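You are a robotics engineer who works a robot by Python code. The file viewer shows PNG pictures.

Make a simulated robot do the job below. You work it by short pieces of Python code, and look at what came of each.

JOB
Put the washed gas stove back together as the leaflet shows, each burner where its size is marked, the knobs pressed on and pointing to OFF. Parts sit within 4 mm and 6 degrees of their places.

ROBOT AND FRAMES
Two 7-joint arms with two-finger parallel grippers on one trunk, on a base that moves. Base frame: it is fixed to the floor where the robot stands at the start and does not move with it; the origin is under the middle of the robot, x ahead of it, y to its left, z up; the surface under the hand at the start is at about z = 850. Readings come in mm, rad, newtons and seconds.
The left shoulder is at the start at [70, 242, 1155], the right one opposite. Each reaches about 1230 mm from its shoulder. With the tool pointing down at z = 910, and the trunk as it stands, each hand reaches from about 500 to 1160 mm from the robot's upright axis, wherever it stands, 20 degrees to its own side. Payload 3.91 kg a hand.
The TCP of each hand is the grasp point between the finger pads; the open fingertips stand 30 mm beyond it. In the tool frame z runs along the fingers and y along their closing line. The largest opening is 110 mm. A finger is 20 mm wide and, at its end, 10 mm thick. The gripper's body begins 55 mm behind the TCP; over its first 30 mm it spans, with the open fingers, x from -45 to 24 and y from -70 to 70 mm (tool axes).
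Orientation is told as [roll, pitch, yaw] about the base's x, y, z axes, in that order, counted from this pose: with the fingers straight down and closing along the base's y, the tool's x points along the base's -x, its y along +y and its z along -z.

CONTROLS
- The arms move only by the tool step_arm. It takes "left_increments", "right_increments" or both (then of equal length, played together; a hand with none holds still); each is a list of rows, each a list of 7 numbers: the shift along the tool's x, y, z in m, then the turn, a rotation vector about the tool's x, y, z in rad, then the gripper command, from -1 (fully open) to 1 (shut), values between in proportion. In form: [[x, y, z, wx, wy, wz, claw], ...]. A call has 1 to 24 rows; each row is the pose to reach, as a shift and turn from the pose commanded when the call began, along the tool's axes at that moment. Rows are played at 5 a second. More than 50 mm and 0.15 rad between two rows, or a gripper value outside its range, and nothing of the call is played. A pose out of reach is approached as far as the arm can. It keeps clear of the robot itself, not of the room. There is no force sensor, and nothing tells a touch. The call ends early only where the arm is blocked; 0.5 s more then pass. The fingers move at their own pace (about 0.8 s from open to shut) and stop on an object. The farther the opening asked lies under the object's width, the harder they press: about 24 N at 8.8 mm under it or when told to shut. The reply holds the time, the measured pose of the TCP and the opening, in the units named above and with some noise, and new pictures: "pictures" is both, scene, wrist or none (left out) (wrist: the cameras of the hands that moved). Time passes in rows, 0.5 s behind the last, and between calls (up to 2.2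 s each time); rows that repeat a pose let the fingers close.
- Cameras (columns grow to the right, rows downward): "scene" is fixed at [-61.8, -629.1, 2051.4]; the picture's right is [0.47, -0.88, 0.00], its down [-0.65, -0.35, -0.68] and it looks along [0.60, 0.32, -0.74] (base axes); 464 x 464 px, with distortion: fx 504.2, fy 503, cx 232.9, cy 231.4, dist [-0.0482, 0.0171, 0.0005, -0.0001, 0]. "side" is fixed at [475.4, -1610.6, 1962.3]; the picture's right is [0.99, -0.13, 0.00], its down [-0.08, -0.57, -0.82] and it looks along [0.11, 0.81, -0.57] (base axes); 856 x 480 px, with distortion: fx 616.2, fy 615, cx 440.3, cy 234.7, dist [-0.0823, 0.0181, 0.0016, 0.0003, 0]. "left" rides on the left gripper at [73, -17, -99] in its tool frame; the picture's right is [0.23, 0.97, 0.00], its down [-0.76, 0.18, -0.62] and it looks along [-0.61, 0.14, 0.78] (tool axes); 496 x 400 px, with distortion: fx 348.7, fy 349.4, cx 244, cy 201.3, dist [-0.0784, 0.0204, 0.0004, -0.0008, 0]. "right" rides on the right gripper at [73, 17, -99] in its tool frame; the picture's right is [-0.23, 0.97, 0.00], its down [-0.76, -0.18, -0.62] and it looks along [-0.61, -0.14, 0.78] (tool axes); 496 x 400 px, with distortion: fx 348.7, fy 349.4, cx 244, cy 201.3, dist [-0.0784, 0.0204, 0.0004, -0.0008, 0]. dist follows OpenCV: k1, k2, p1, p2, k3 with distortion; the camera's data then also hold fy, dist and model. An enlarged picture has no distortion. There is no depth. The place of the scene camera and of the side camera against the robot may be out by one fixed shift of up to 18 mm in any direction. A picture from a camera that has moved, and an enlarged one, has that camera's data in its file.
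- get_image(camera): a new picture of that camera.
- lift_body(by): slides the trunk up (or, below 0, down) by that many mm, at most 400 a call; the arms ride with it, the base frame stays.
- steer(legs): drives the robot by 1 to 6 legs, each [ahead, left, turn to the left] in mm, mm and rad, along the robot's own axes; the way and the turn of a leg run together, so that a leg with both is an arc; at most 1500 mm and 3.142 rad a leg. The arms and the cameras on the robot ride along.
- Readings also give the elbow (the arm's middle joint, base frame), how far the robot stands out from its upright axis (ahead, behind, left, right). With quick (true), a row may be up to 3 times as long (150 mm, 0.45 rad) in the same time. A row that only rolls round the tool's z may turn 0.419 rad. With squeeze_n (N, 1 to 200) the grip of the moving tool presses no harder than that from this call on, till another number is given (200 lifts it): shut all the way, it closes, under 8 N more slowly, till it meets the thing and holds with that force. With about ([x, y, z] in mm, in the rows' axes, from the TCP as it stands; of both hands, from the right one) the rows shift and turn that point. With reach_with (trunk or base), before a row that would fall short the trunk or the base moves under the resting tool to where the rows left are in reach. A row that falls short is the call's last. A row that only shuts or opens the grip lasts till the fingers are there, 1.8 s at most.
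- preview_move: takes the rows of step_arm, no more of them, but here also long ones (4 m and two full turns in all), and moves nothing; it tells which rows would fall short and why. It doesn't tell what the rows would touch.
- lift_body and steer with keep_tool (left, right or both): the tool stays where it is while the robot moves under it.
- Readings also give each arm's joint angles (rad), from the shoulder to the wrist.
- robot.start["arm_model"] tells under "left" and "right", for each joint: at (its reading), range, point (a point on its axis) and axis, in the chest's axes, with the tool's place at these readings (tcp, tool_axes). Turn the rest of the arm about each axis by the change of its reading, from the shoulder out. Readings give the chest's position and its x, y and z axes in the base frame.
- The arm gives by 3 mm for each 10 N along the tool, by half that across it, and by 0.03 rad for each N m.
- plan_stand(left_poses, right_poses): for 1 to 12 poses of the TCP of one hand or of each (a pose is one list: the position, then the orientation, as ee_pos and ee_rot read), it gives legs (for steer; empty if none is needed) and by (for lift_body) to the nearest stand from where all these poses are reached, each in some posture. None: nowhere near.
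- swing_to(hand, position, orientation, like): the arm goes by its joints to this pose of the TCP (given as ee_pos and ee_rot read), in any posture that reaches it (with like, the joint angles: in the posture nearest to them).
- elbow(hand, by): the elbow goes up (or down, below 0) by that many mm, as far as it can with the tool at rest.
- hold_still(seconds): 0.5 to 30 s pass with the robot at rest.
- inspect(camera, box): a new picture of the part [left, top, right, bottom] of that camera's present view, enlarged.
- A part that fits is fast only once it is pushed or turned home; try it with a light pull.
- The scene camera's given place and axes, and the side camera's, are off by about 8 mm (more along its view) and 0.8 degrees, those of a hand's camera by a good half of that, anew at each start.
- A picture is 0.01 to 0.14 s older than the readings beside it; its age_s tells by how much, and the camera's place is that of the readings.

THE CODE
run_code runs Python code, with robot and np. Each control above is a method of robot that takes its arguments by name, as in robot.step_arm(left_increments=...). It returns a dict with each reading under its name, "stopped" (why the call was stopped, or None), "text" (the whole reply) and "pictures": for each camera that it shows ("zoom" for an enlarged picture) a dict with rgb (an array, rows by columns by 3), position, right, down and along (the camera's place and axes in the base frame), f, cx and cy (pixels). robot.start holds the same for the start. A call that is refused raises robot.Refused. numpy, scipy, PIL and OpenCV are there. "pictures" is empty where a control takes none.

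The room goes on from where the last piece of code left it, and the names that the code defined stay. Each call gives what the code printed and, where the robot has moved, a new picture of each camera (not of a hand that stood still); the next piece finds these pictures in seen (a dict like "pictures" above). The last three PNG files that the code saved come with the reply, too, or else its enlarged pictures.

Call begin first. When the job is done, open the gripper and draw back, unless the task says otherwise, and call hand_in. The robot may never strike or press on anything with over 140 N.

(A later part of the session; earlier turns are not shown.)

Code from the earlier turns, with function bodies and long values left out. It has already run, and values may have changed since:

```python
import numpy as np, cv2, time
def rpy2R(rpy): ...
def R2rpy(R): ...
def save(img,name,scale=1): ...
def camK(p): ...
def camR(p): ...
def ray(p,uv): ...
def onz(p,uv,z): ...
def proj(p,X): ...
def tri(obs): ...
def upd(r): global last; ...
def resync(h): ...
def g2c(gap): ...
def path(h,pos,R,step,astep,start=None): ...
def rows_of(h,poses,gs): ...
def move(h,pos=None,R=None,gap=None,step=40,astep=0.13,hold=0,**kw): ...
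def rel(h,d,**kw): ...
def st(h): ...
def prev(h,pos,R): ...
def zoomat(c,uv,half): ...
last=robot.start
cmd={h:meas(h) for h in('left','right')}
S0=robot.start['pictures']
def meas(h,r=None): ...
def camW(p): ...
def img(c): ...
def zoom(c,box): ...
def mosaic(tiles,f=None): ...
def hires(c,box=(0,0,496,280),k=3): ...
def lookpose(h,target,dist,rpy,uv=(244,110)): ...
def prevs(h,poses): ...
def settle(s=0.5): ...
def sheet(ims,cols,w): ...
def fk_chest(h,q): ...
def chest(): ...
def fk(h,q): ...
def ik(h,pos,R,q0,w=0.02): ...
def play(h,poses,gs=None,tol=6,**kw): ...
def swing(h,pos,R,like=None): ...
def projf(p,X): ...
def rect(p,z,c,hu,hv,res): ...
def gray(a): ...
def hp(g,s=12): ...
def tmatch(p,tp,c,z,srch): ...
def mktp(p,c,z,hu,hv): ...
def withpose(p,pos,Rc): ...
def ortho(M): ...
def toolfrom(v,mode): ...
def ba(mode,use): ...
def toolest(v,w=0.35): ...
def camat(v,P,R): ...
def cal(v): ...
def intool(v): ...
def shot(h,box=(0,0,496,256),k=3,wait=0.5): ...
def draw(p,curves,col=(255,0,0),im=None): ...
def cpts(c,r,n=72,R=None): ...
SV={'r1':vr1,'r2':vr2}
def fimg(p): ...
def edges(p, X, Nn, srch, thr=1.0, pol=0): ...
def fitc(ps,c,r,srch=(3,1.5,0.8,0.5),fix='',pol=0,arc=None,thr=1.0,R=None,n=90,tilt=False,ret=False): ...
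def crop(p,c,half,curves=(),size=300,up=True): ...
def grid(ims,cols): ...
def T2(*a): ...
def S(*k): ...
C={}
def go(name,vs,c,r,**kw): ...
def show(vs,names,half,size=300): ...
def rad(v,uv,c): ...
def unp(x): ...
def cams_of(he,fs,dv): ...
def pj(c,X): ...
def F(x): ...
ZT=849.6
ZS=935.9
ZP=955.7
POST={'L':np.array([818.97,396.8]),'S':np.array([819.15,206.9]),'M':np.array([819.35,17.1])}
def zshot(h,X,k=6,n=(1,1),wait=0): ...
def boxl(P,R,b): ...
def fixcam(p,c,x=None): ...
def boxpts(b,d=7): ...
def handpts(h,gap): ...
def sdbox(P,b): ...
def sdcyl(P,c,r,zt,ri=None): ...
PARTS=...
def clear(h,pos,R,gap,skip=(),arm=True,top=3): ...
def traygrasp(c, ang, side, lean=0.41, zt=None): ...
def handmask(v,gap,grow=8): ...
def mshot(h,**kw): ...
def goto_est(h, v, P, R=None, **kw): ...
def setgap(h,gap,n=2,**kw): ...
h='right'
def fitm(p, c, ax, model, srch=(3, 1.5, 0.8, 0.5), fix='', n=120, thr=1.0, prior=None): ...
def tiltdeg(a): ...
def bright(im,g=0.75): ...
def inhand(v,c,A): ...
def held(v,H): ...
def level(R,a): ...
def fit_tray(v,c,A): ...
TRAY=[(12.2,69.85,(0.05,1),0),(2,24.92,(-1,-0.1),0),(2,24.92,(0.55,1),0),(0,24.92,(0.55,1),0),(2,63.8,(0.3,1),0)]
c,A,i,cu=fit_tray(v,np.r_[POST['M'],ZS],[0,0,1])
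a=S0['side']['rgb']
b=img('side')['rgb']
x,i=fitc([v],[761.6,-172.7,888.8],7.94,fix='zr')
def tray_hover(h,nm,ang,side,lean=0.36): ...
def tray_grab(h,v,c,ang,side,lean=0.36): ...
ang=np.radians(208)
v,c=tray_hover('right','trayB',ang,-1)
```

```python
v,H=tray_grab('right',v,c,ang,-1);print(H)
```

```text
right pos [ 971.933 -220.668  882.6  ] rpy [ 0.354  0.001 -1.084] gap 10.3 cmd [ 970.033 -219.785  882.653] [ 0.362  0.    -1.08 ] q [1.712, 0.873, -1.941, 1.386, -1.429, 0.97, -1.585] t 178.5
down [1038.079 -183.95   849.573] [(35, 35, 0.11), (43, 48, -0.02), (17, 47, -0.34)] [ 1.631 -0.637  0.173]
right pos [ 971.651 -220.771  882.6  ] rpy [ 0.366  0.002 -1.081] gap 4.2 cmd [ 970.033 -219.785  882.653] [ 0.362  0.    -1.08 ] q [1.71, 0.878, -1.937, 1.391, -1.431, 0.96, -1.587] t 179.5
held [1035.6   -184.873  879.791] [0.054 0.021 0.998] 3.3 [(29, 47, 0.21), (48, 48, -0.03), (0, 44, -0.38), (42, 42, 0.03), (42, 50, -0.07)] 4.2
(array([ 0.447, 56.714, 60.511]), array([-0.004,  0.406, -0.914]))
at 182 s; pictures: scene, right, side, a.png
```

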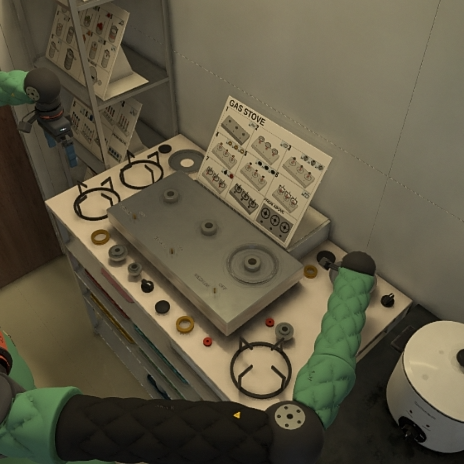

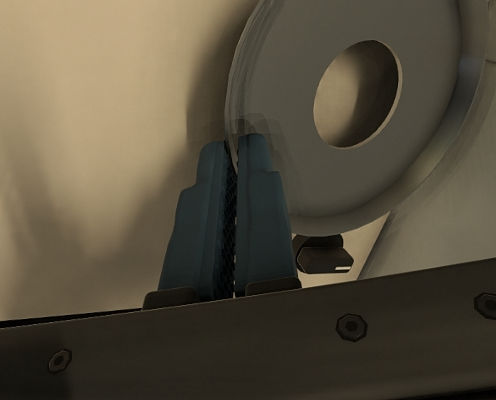

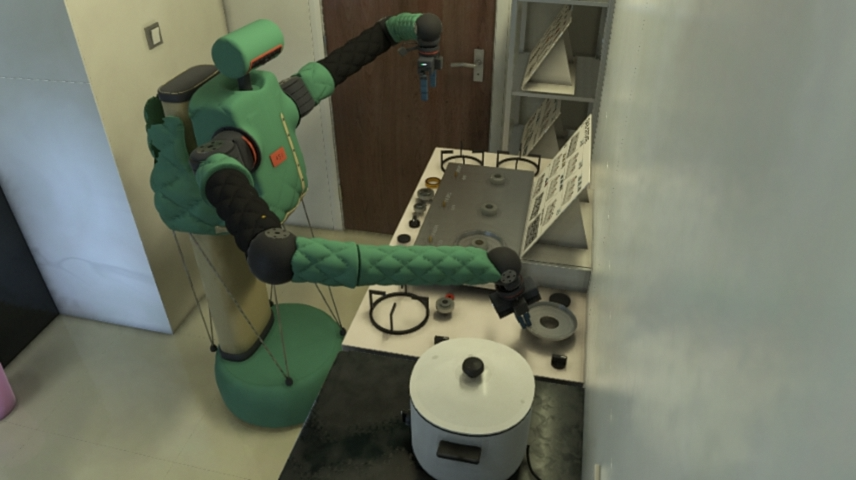

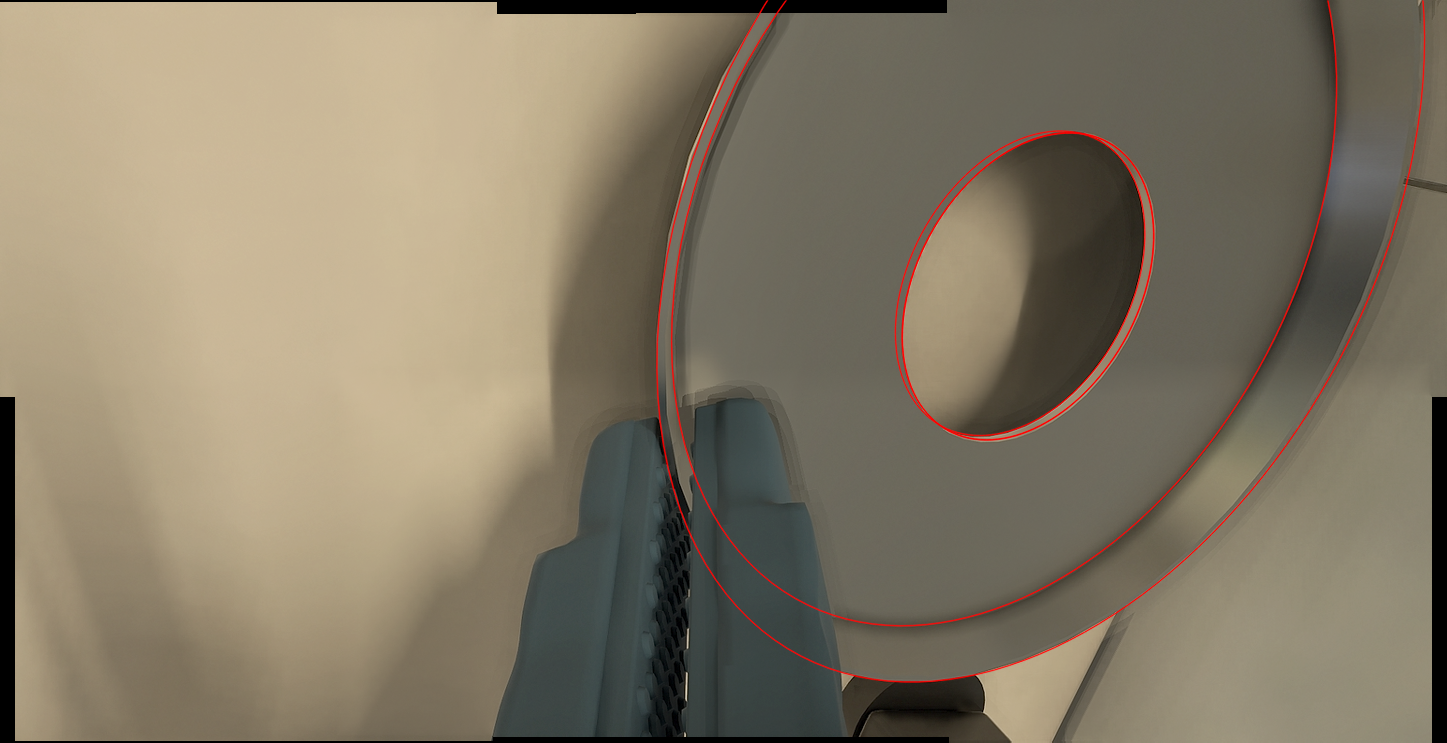

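```python
TRAY=[(12.2,69.85,(0.05,1),0),(2.5,24.92,(-1,-0.1),0),(2.5,24.92,(0.55,1),0),(0,24.92,(0.55,1),0),(2.5,63.7,(0.3,1),0)]
c,A,i,cu=fit_tray(v,*held(v,H));print(c,A,i);H=inhand(v,c,A);print(H)
def tray_over(h,H,key,Rl,via):
    Rl=level(Rl,H[1])
    for w in via: move(h,np.array(w,float)-Rl@H[0],Rl,step=18,astep=0.06)
    Pt=np.r_[POST[key],ZP+35]-Rl@H[0];print(clear(h,Pt-[0,0,53],Rl,3))
    move(h,[Pt[0],Pt[1],cmd[h][0][2]],Rl,step=20)
    move(h,Pt-[0,0,26],step=8)
    return tray_meas(h,H,key)
def tray_meas(h,H,key):
    v=mshot(h);st(h)
    c,A,i,cu=fit_tray(v,*held(v,H));print(c,A,tiltdeg(A),i)
    vz=zshot(h,c,6,(2,2))
    cp,Ap,i,cu0=fitm(vz,np.r_[POST[key],ZP],[0,0,1],[(0,12.42,None,0)],srch=(2,1,.5,.3),fix='ab');print('post',cp,i)
    c2,A2,i,cu2=fitm(vz,c,A,[(2.5,24.92,None,0)],srch=(.5,.3),fix='ab');print('hole',c2,i)
    save(bright(draw(v,cu+cu0)),'a.png')
    return v,(c+c2)/2,cp
rel(h,[0,0,30],step=10)
v,c,cp=tray_over(h,H,'S',cmd[h][1],[[1000,-190,960],[815,-180,1010]]);print(cp-c)
```

```text
[1034.701 -184.719  880.57 ] [0.06  0.021 0.998] [(19, 46, 0.28), (49, 49, -0.06), (45, 45, -0.13), (43, 43, -0.13), (37, 50, 0.09)]
(array([ 1.005, 56.311, 59.528]), array([-0.006,  0.411, -0.912]))
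([(0.7, 'fing', 'stove'), (29.0, 'fing', 'postS'), (54.0, 'body', 'stove')], (array([ 1.81,  0.62, -1.85,  2.  , -1.8 ,  1.1 , -0.61]), np.float64(0.0)))
right pos [754.864 171.188 995.4  ] rpy [ 0.423 -0.002 -1.079] gap 4.3 cmd [752.665 170.472 995.817] [ 0.424 -0.006 -1.08 ] q [1.915, 0.611, -1.906, 2.018, -1.735, 1.07, -0.604] t 194.7
[821.357 208.042 963.036] [0.006 0.002 1.   ] 0.3 [(33, 47, 0.17), (49, 49, -0.03), (39, 45, -0.19), (13, 32, 0.17), (43, 50, 0.0)]
post [819.169 206.171 955.581] [(120, 120, 0.0)]
hole [820.882 208.026 963.73 ] [(118, 120, -0.01)]
[-1.951 -1.863 -7.801]
at 195 s; pictures: scene, right, side, a.png
```

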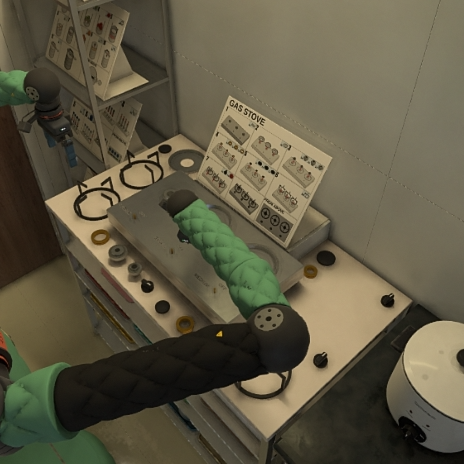

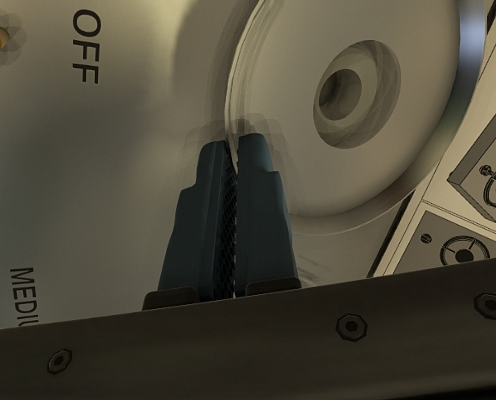

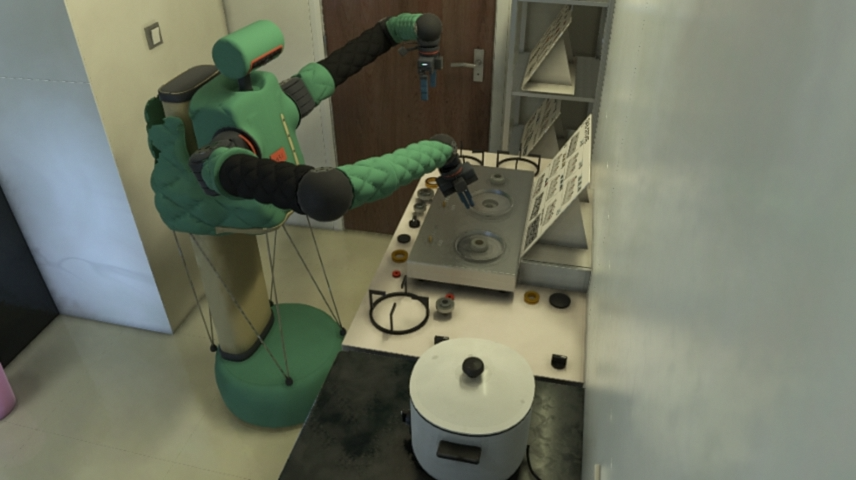

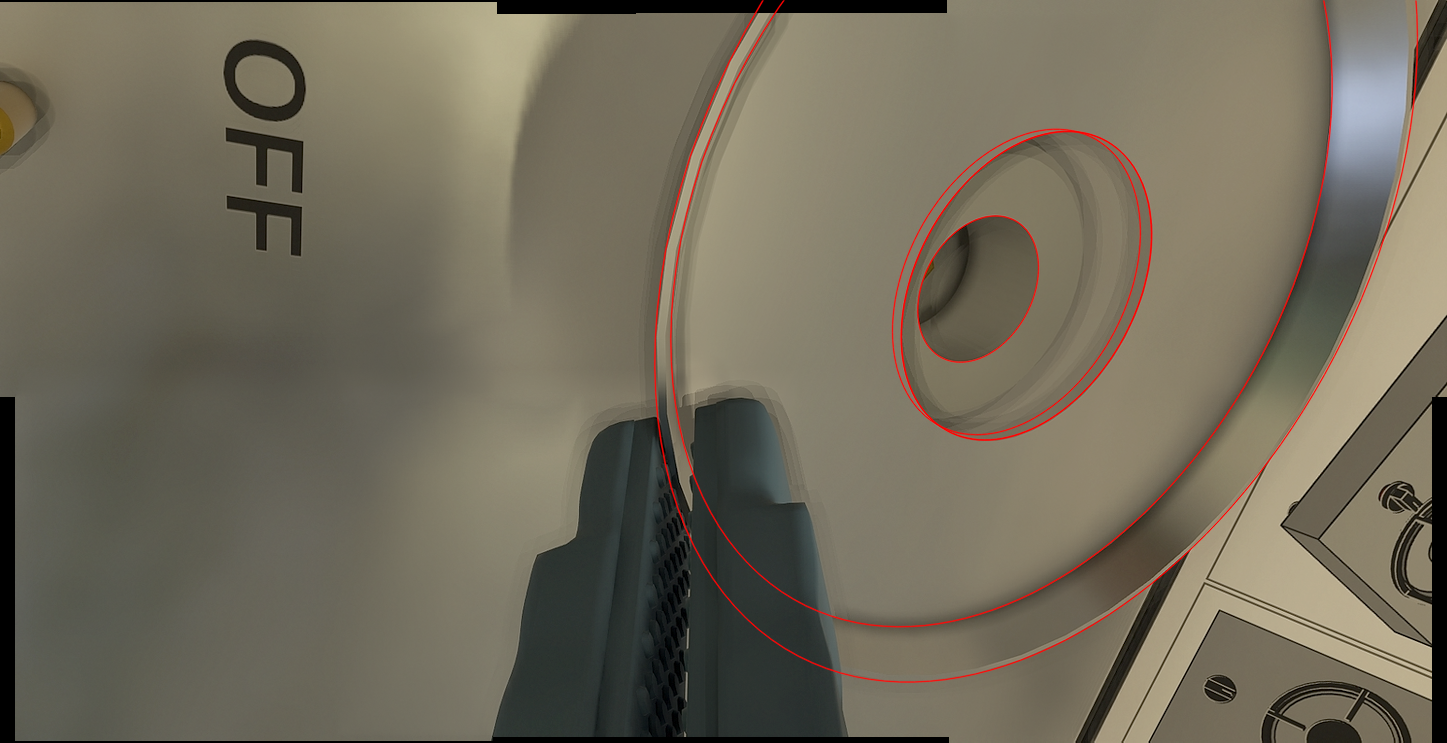

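```python
H=inhand(v,c,held(v,H)[1])
d=cp-c;rel(h,[d[0],d[1],-3.5],step=2)
v,c,cp=tray_meas(h,H,'S');print(cp-c)
```

```text
right pos [750.413 170.836 992.1  ] rpy [ 0.423 -0.002 -1.079] gap 4.3 cmd [750.714 168.609 992.317] [ 0.424 -0.006 -1.08 ] q [1.911, 0.614, -1.908, 2.026, -1.744, 1.068, -0.595] t 196.0
[817.502 207.77  959.451] [0.004 0.002 1.   ] 0.3 [(32, 47, 0.14), (48, 48, -0.05), (32, 45, -0.2), (26, 38, -0.14), (44, 50, 0.0)]
post [818.457 207.125 955.849] [(120, 120, 0.0)]
hole [816.868 207.729 960.314] [(116, 120, -0.0)]
[ 1.272 -0.624 -4.034]
at 196 s; pictures: scene, right, side, a.png
```

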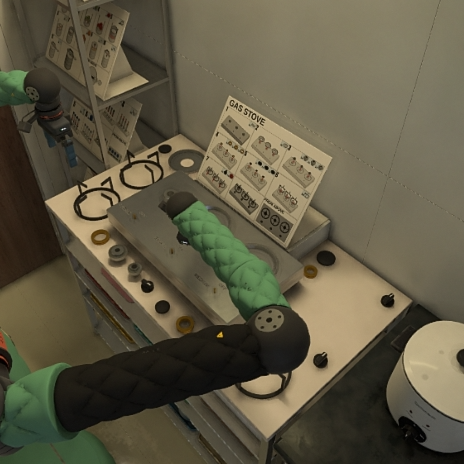

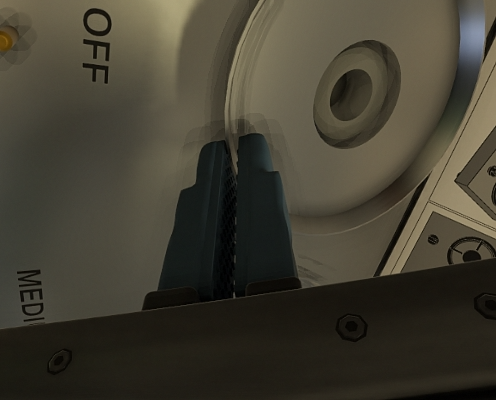

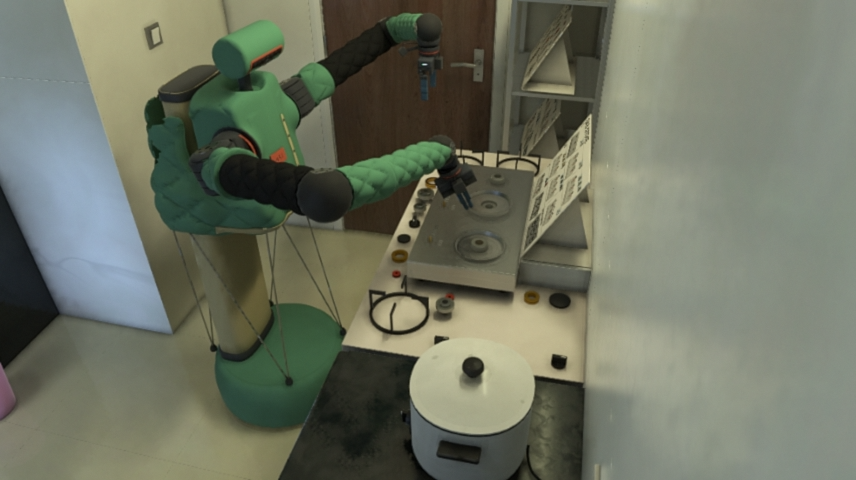

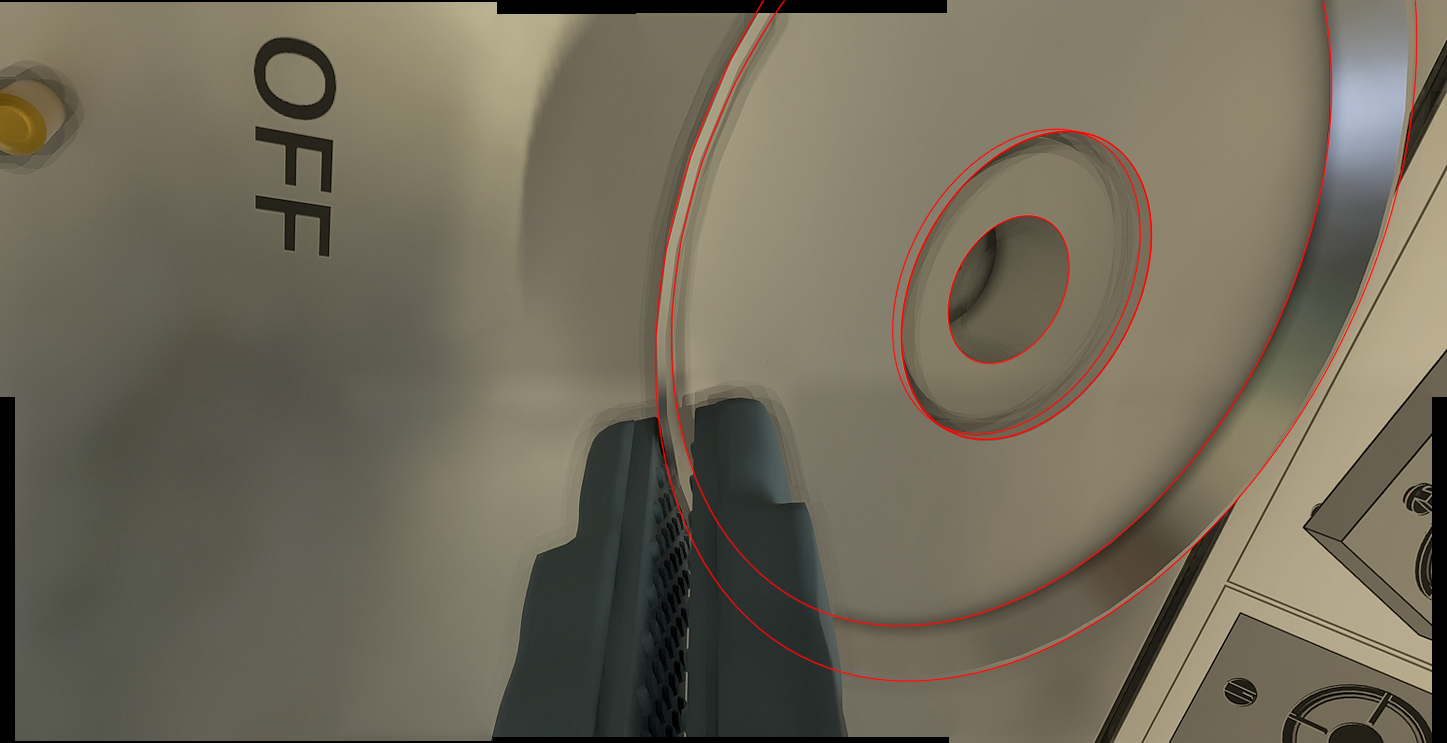

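```python
def postrel(h,key):
    vz=zshot(h,np.r_[POST[key],ZP],5,(1,1))
    cp,Ap,i,cu0=fitm(vz,np.r_[POST[key],ZP],[0,0,1],[(0,12.42,None,0)],srch=(2,1,.5,.3),fix='ab')
    P,R=vz['T'];t=R.T@(cp-P)
    Pa=np.r_[POST[key],ZP]-cmd[h][1]@t
    return Pa-cmd[h][0],vz['tool'][0]-cmd[h][0]
rel(h,[0,0,4],step=2)
for k in range(4): print('hold',*postrel(h,'S'),last['t']);settle(0.5)
for k in range(3): rel(h,[0,0,0]);print('zero',*postrel(h,'S'))
for d in ([1,0,0],[1,0,0],[0,-1,0],[0,-1,0],[-1,0,0],[-1,0,0],[0,1,0],[0,1,0],[0,0,3],[0,0,-3]):
    rel(h,d,step=1.5);a=postrel(h,'S');settle(1.0);print(d,*a,postrel(h,'S')[0])
```

```text
hold [ 0.434  1.923 -0.511] [-0.761  1.739  0.583] 196.9
hold [ 0.869  2.196 -0.159] [-0.36   2.098  0.883] 197.4
hold [ 0.889  2.165 -0.204] [-0.326  2.004  0.883] 197.9
hold [ 0.889  2.157 -0.232] [-0.42   1.97   0.883] 198.4
zero [ 0.886  2.162 -0.22 ] [-0.326  2.004  0.883]
zero [ 0.889  2.155 -0.235] [-0.42   1.97   0.883]
zero [ 0.887  2.153 -0.234] [-0.42   1.97   0.883]
[1, 0, 0] [0.403 2.346 0.086] [1.3   0.942 0.683] [0.363 2.349 0.091]
[1, 0, 0] [1.066 1.925 0.038] [1.392 1.449 0.683] [ 1.175  2.037 -0.19 ]
[0, -1, 0] [ 0.746  1.842 -0.527] [ 1.457  0.236 -0.917] [ 0.782  1.861 -0.52 ]
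[0, -1, 0] [ 0.557  2.286 -0.15 ] [ 1.219  0.723 -0.517] [ 0.558  2.349 -0.171]
[-1, 0, 0] [0.569 2.501 0.059] [-0.228  2.17  -0.117] [0.641 2.458 0.077]
[-1, 0, 0] [ 0.382  2.119 -0.138] [-0.602  1.56   0.383] [ 0.396  2.052 -0.288]
[0, 1, 0] [ 0.408  1.075 -0.263] [-0.508  0.595  0.383] [ 0.414  1.057 -0.281]
[0, 1, 0] [0.793 1.817 0.08 ] [ 0.096  0.561 -0.017] [0.781 1.665 0.002]
[0, 0, 3] [ 0.655  1.595 -0.507] [ 0.19   0.596 -0.417] [ 0.604  1.637 -0.692]
[0, 0, -3] [ 0.935  1.24  -1.518] [ 0.822  0.614 -0.617] [ 0.882  1.207 -1.145]
at 216 s; pictures: scene, right, side, 767_zoom.png, 770_zoom.png, 773_zoom.png
```

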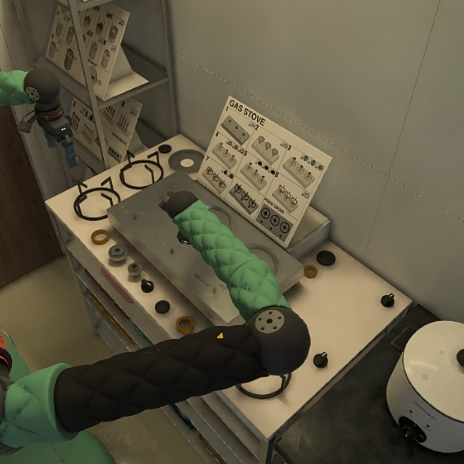

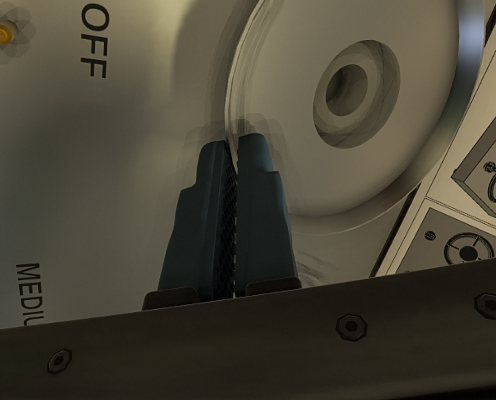

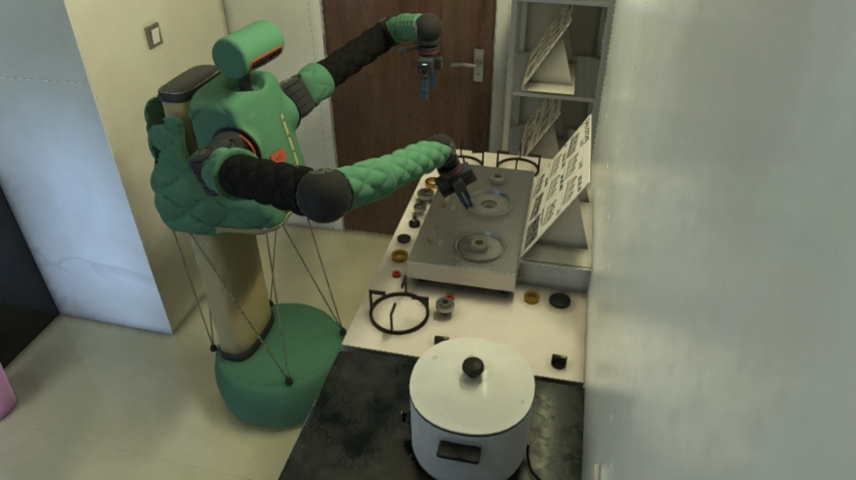

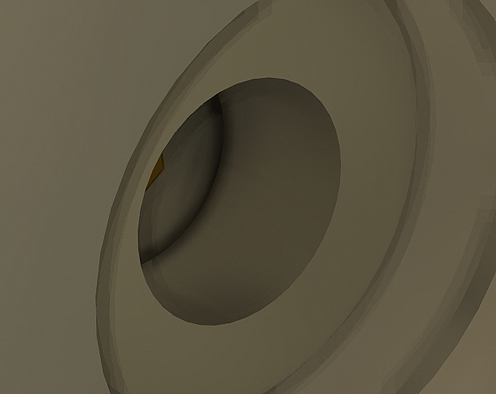

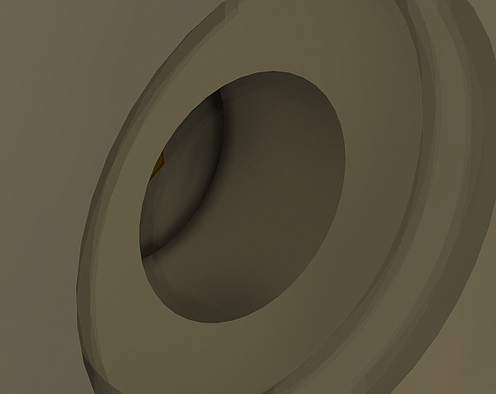

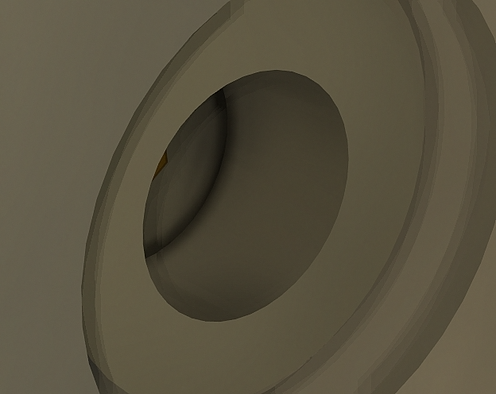

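```python
def tray_down(h,H,key):
    for k in range(3):
        v,c,cp=tray_meas(h,H,key);d=cp-c;print('offset',d)
        if np.linalg.norm(d[:2])<0.7 and d[2]>-6: break
        rel(h,[d[0],d[1],min(0,d[2]+4)],step=2)
    else: return False
    rel(h,[d[0]*.7,d[1]*.7,d[2]-8],step=2.5)
    v=mshot(h);c2,A,i,cu=fit_tray(v,*held(v,H));print('mid',c2,tiltdeg(A),i,inhand(v,c2,A)[0]-H[0])
    if np.linalg.norm(inhand(v,c2,A)[0]-H[0])>3: save(bright(draw(v,cu)),'a.png');return False
    rel(h,[0,0,-10.3],step=2.5);st(h)
    setgap(h,10,3)
    move(h,cmd[h][0]-25*cmd[h][1][:,2],step=6)
    rel(h,[0,0,40],step=15)
    v=mshot(h)
    c,A,i,cu=fitm(v,np.r_[POST[key],ZS],[0,0,1],[TRAY[0],TRAY[1],TRAY[4]],srch=(3,2,1,.5));print('placed',c,A,tiltdeg(A),i)
    save(bright(draw(v,cu)),'a.png');return True
print(tray_down(h,H,'S'))
```

```text
right pos [751.536 169.224 996.   ] rpy [ 0.423 -0.002 -1.079] gap 4.3 cmd [750.714 168.609 996.317] [ 0.424 -0.006 -1.08 ] q [1.911, 0.618, -1.902, 2.025, -1.738, 1.073, -0.602] t 216.2
[818.641 206.099 962.731] [0.004 0.006 1.   ] 0.4 [(28, 46, 0.12), (48, 48, -0.04), (32, 44, -0.19), (10, 25, 0.2), (46, 50, 0.02)]
post [818.832 206.89  956.279] [(120, 120, 0.0)]
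hole [817.97  206.126 963.643] [(117, 120, 0.0)]
offset [ 0.526  0.778 -6.908]
right pos [751.44 170.36 993.1 ] rpy [ 0.423 -0.002 -1.079] gap 4.3 cmd [751.24  169.388 993.409] [ 0.424 -0.006 -1.08 ] q [1.908, 0.616, -1.902, 2.025, -1.744, 1.072, -0.599] t 217.3
[818.553 207.407 960.337] [0.007 0.006 1.   ] 0.5 [(27, 47, 0.2), (48, 48, -0.05), (33, 44, -0.18), (22, 34, -0.13), (46, 50, -0.02)]
post [818.864 206.966 956.361] [(120, 120, 0.0)]
hole [817.935 207.413 961.17 ] [(117, 120, 0.01)]
offset [ 0.62  -0.444 -4.393]
right pos [751.568 170.3   993.1  ] rpy [ 0.423 -0.002 -1.079] gap 4.3 cmd [751.86  168.943 993.017] [ 0.424 -0.006 -1.08 ] q [1.908, 0.616, -1.902, 2.025, -1.744, 1.072, -0.599] t 218.1
[818.659 207.33  960.319] [0.007 0.006 1.   ] 0.5 [(33, 46, 0.16), (48, 48, -0.04), (30, 44, -0.22), (18, 33, -0.19), (44, 50, -0.04)]
post [818.947 206.939 956.331] [(120, 120, -0.0)]
hole [818.027 207.357 961.202] [(117, 120, 0.01)]
offset [ 0.605 -0.405 -4.43 ]
False
at 219 s; pictures: scene, right, side, a.png
```

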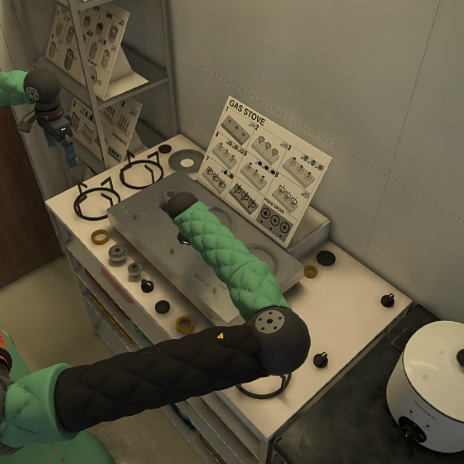

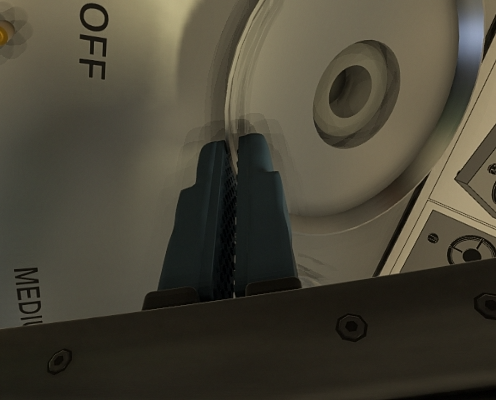

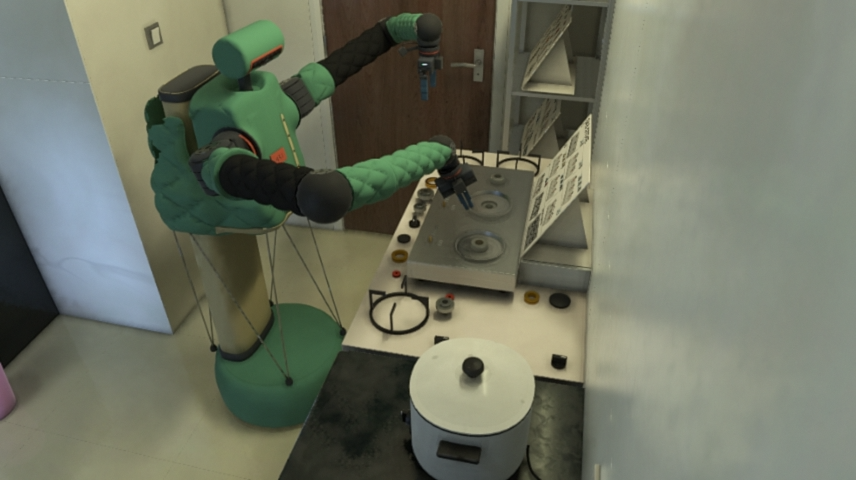

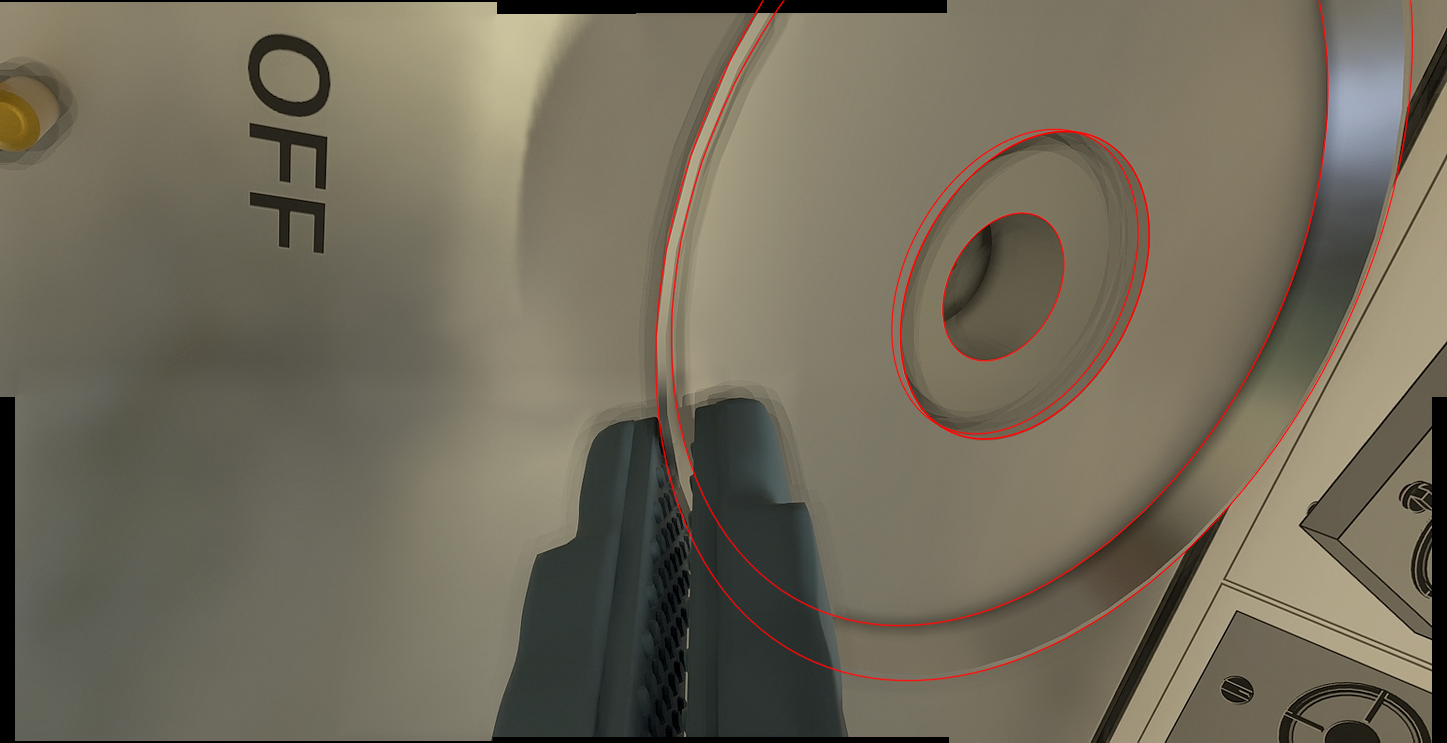

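```python
def tray_down(h,H,key):
    for k in range(3):
        v,c,cp=tray_meas(h,H,key);d=cp-c;print('offset',d)
        if np.linalg.norm(d[:2])<1.1 and d[2]>-7: break
        rel(h,[d[0],d[1],min(0,d[2]+4)],step=2)
    else: return False
    rel(h,[d[0]*.3,d[1]*.3,d[2]-8],step=2.5)
    v=mshot(h);c2,A,i,cu=fit_tray(v,*held(v,H));print('mid',c2,tiltdeg(A),i,inhand(v,c2,A)[0]-H[0])
    if np.linalg.norm(inhand(v,c2,A)[0]-H[0])>3: save(bright(draw(v,cu)),'a.png');return False
    rel(h,[0,0,-10.3],step=2.5);st(h)
    setgap(h,10,3)
    move(h,cmd[h][0]-25*cmd[h][1][:,2],step=6)
    rel(h,[0,0,40],step=15)
    v=mshot(h)
    c,A,i,cu=fitm(v,np.r_[POST[key],ZS],[0,0,1],[TRAY[0],TRAY[1],TRAY[4]],srch=(3,2,1,.5));print('placed',c,A,tiltdeg(A),i)
    save(bright(draw(v,cu)),'a.png');return True
print(tray_down(h,H,'S'))
```

```text
right pos [752.588 168.97  991.   ] rpy [ 0.423 -0.002 -1.079] gap 4.3 cmd [752.465 168.538 992.587] [ 0.424 -0.006 -1.08 ] q [1.908, 0.618, -1.904, 2.025, -1.744, 1.072, -0.6] t 219.1
[819.89  205.984 958.652] [0.006 0.008 1.   ] 0.6 [(26, 48, 0.24), (32, 48, -0.14), (35, 44, -0.11), (30, 37, -0.09), (48, 50, 0.03)]
post [819.36  206.678 955.537] [(120, 120, -0.0)]
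hole [818.999 205.889 959.642] [(118, 120, 0.01)]
offset [-0.085  0.741 -3.61 ]
mid [819.051 205.914 947.526] 0.5 [(30, 48, 0.08), (47, 48, -0.01), (3, 8, -0.28), (0, 2, -0.63), (45, 50, -0.07)] [-0.374 -0.026  1.361]
right pos [751.202 169.847 972.3  ] rpy [ 0.423 -0.002 -1.079] gap 4.3 cmd [752.439 168.761 970.677] [ 0.424 -0.006 -1.08 ] q [1.88, 0.614, -1.915, 2.025, -1.782, 1.059, -0.585] t 222.3
placed [820.432 207.198 933.601] [-0.016 -0.011  1.   ] 1.1 [(30, 42, 0.01), (28, 35, 0.01), (31, 39, -0.03)]
True
at 227 s; pictures: scene, right, side, a.png
```

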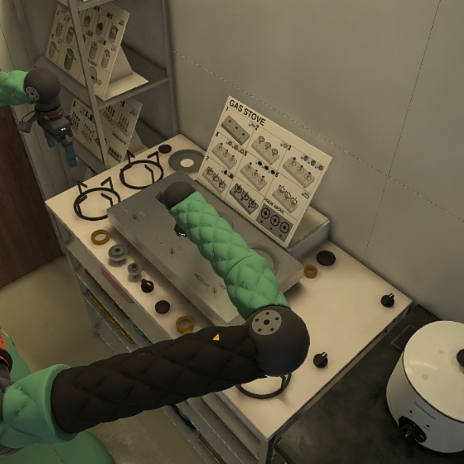

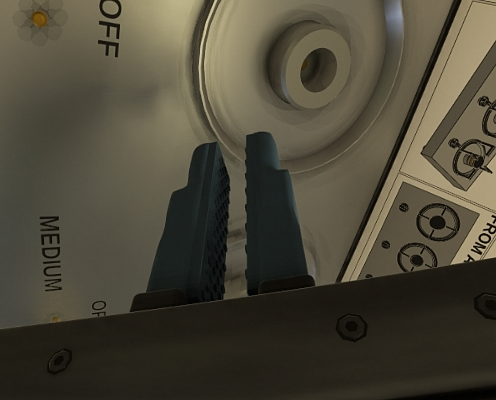

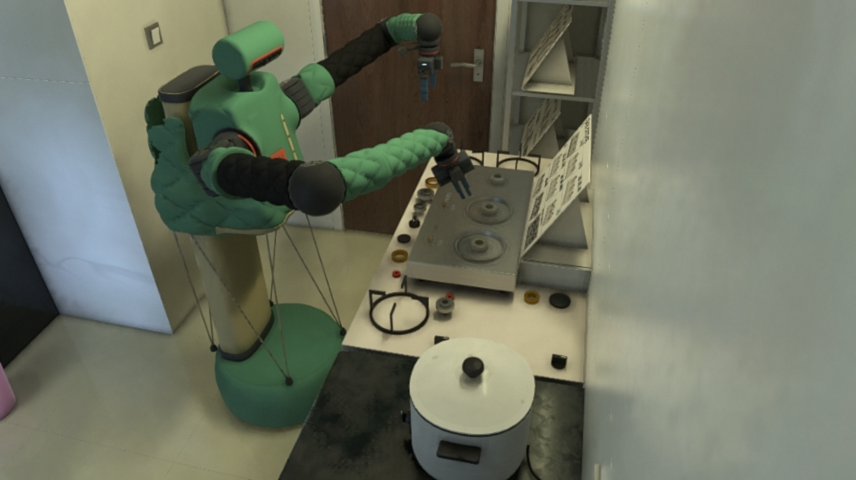

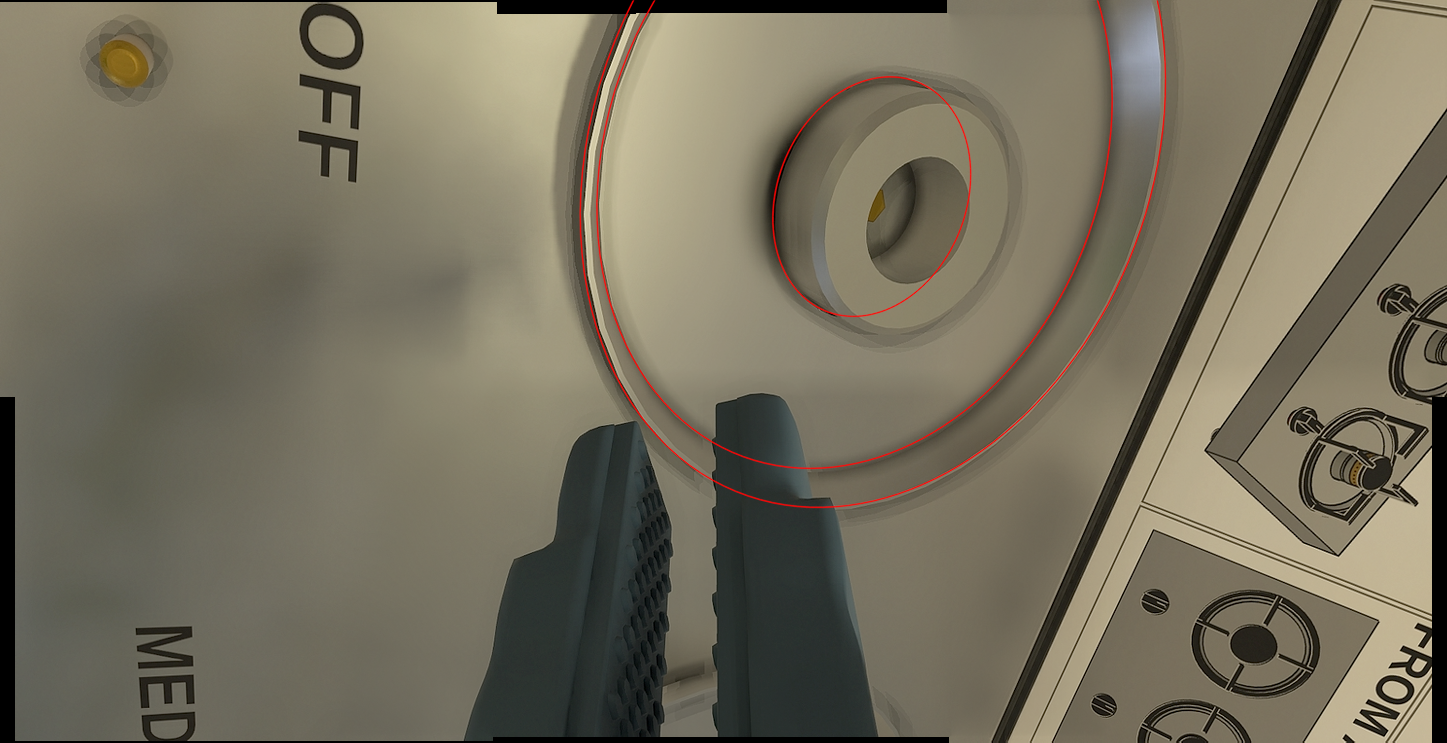

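```python
PARTS['trayB']=(tuple(POST['S']),70,948)
p,R=lookpose('right',[1010,210,1060],430,[0,-0.95,0],uv=(244,115));print(p,prevs('right',[(p,R)]))
move('right',[690,170,1100],[0,-0.3,-0.3],gap=110,step=25)
print(prevs('right',[(p,R)]))
```

```text
[ 713.375  233.942 1146.326] every row is in reach
every row is in reach
at 229 s; pictures: scene, right, side
```

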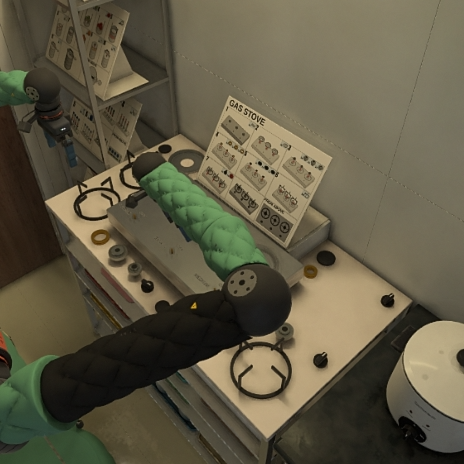

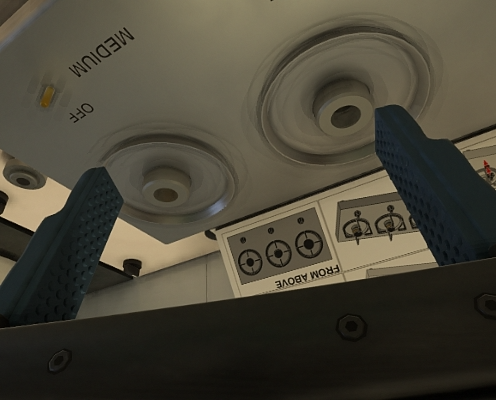

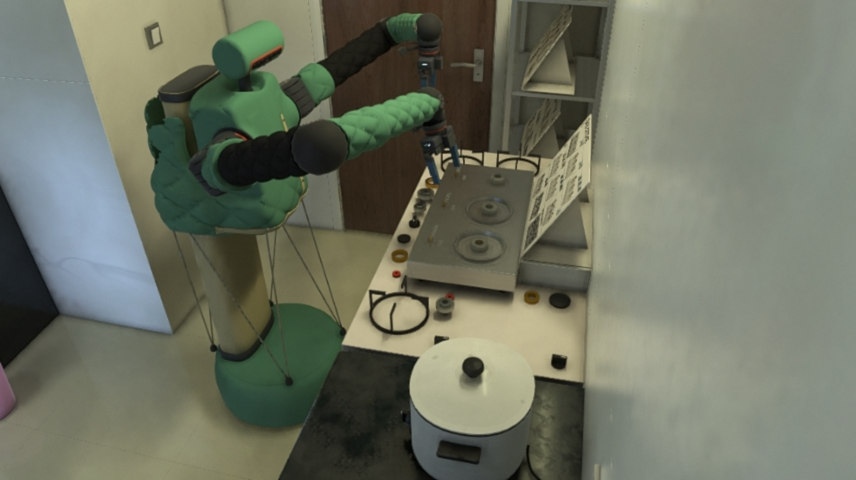

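```python
move('right',[713,215,1160],[0,-0.9,0],step=25);st('right')
v=shot('right',box=(70,0,420,256),k=6)
o=np.array([943,422,934.]);ex=np.array([0,-1.,0]);ey=np.array([147,0,266.]);L=np.linalg.norm(ey);ey/=L
res=0.24;xs=np.arange(-10,440,res);ys=np.arange(L+10,-10,-res)
G=o+xs[None,:,None]*ex+ys[:,None,None]*ey
m=projf(v,G).astype(np.float32);im=bright(cv2.remap(v['rgb'],m[...,0],m[...,1],cv2.INTER_CUBIC),0.7)
save(im,'leaf.png');print(im.shape)
move('right',[640,-150,1150],[0,0,0],step=30)
```

```text
right pos [ 712.447  216.357 1158.5  ] rpy [ 0.002 -0.899 -0.003] gap 109.9 cmd [ 713.  215. 1160.] [ 0.  -0.9  0. ] q [2.206, 0.471, -1.922, 2.166, -2.053, 1.328, -1.346] t 230.5
(1350, 1875, 3)
at 234 s; pictures: scene, right, side, leaf.png
```

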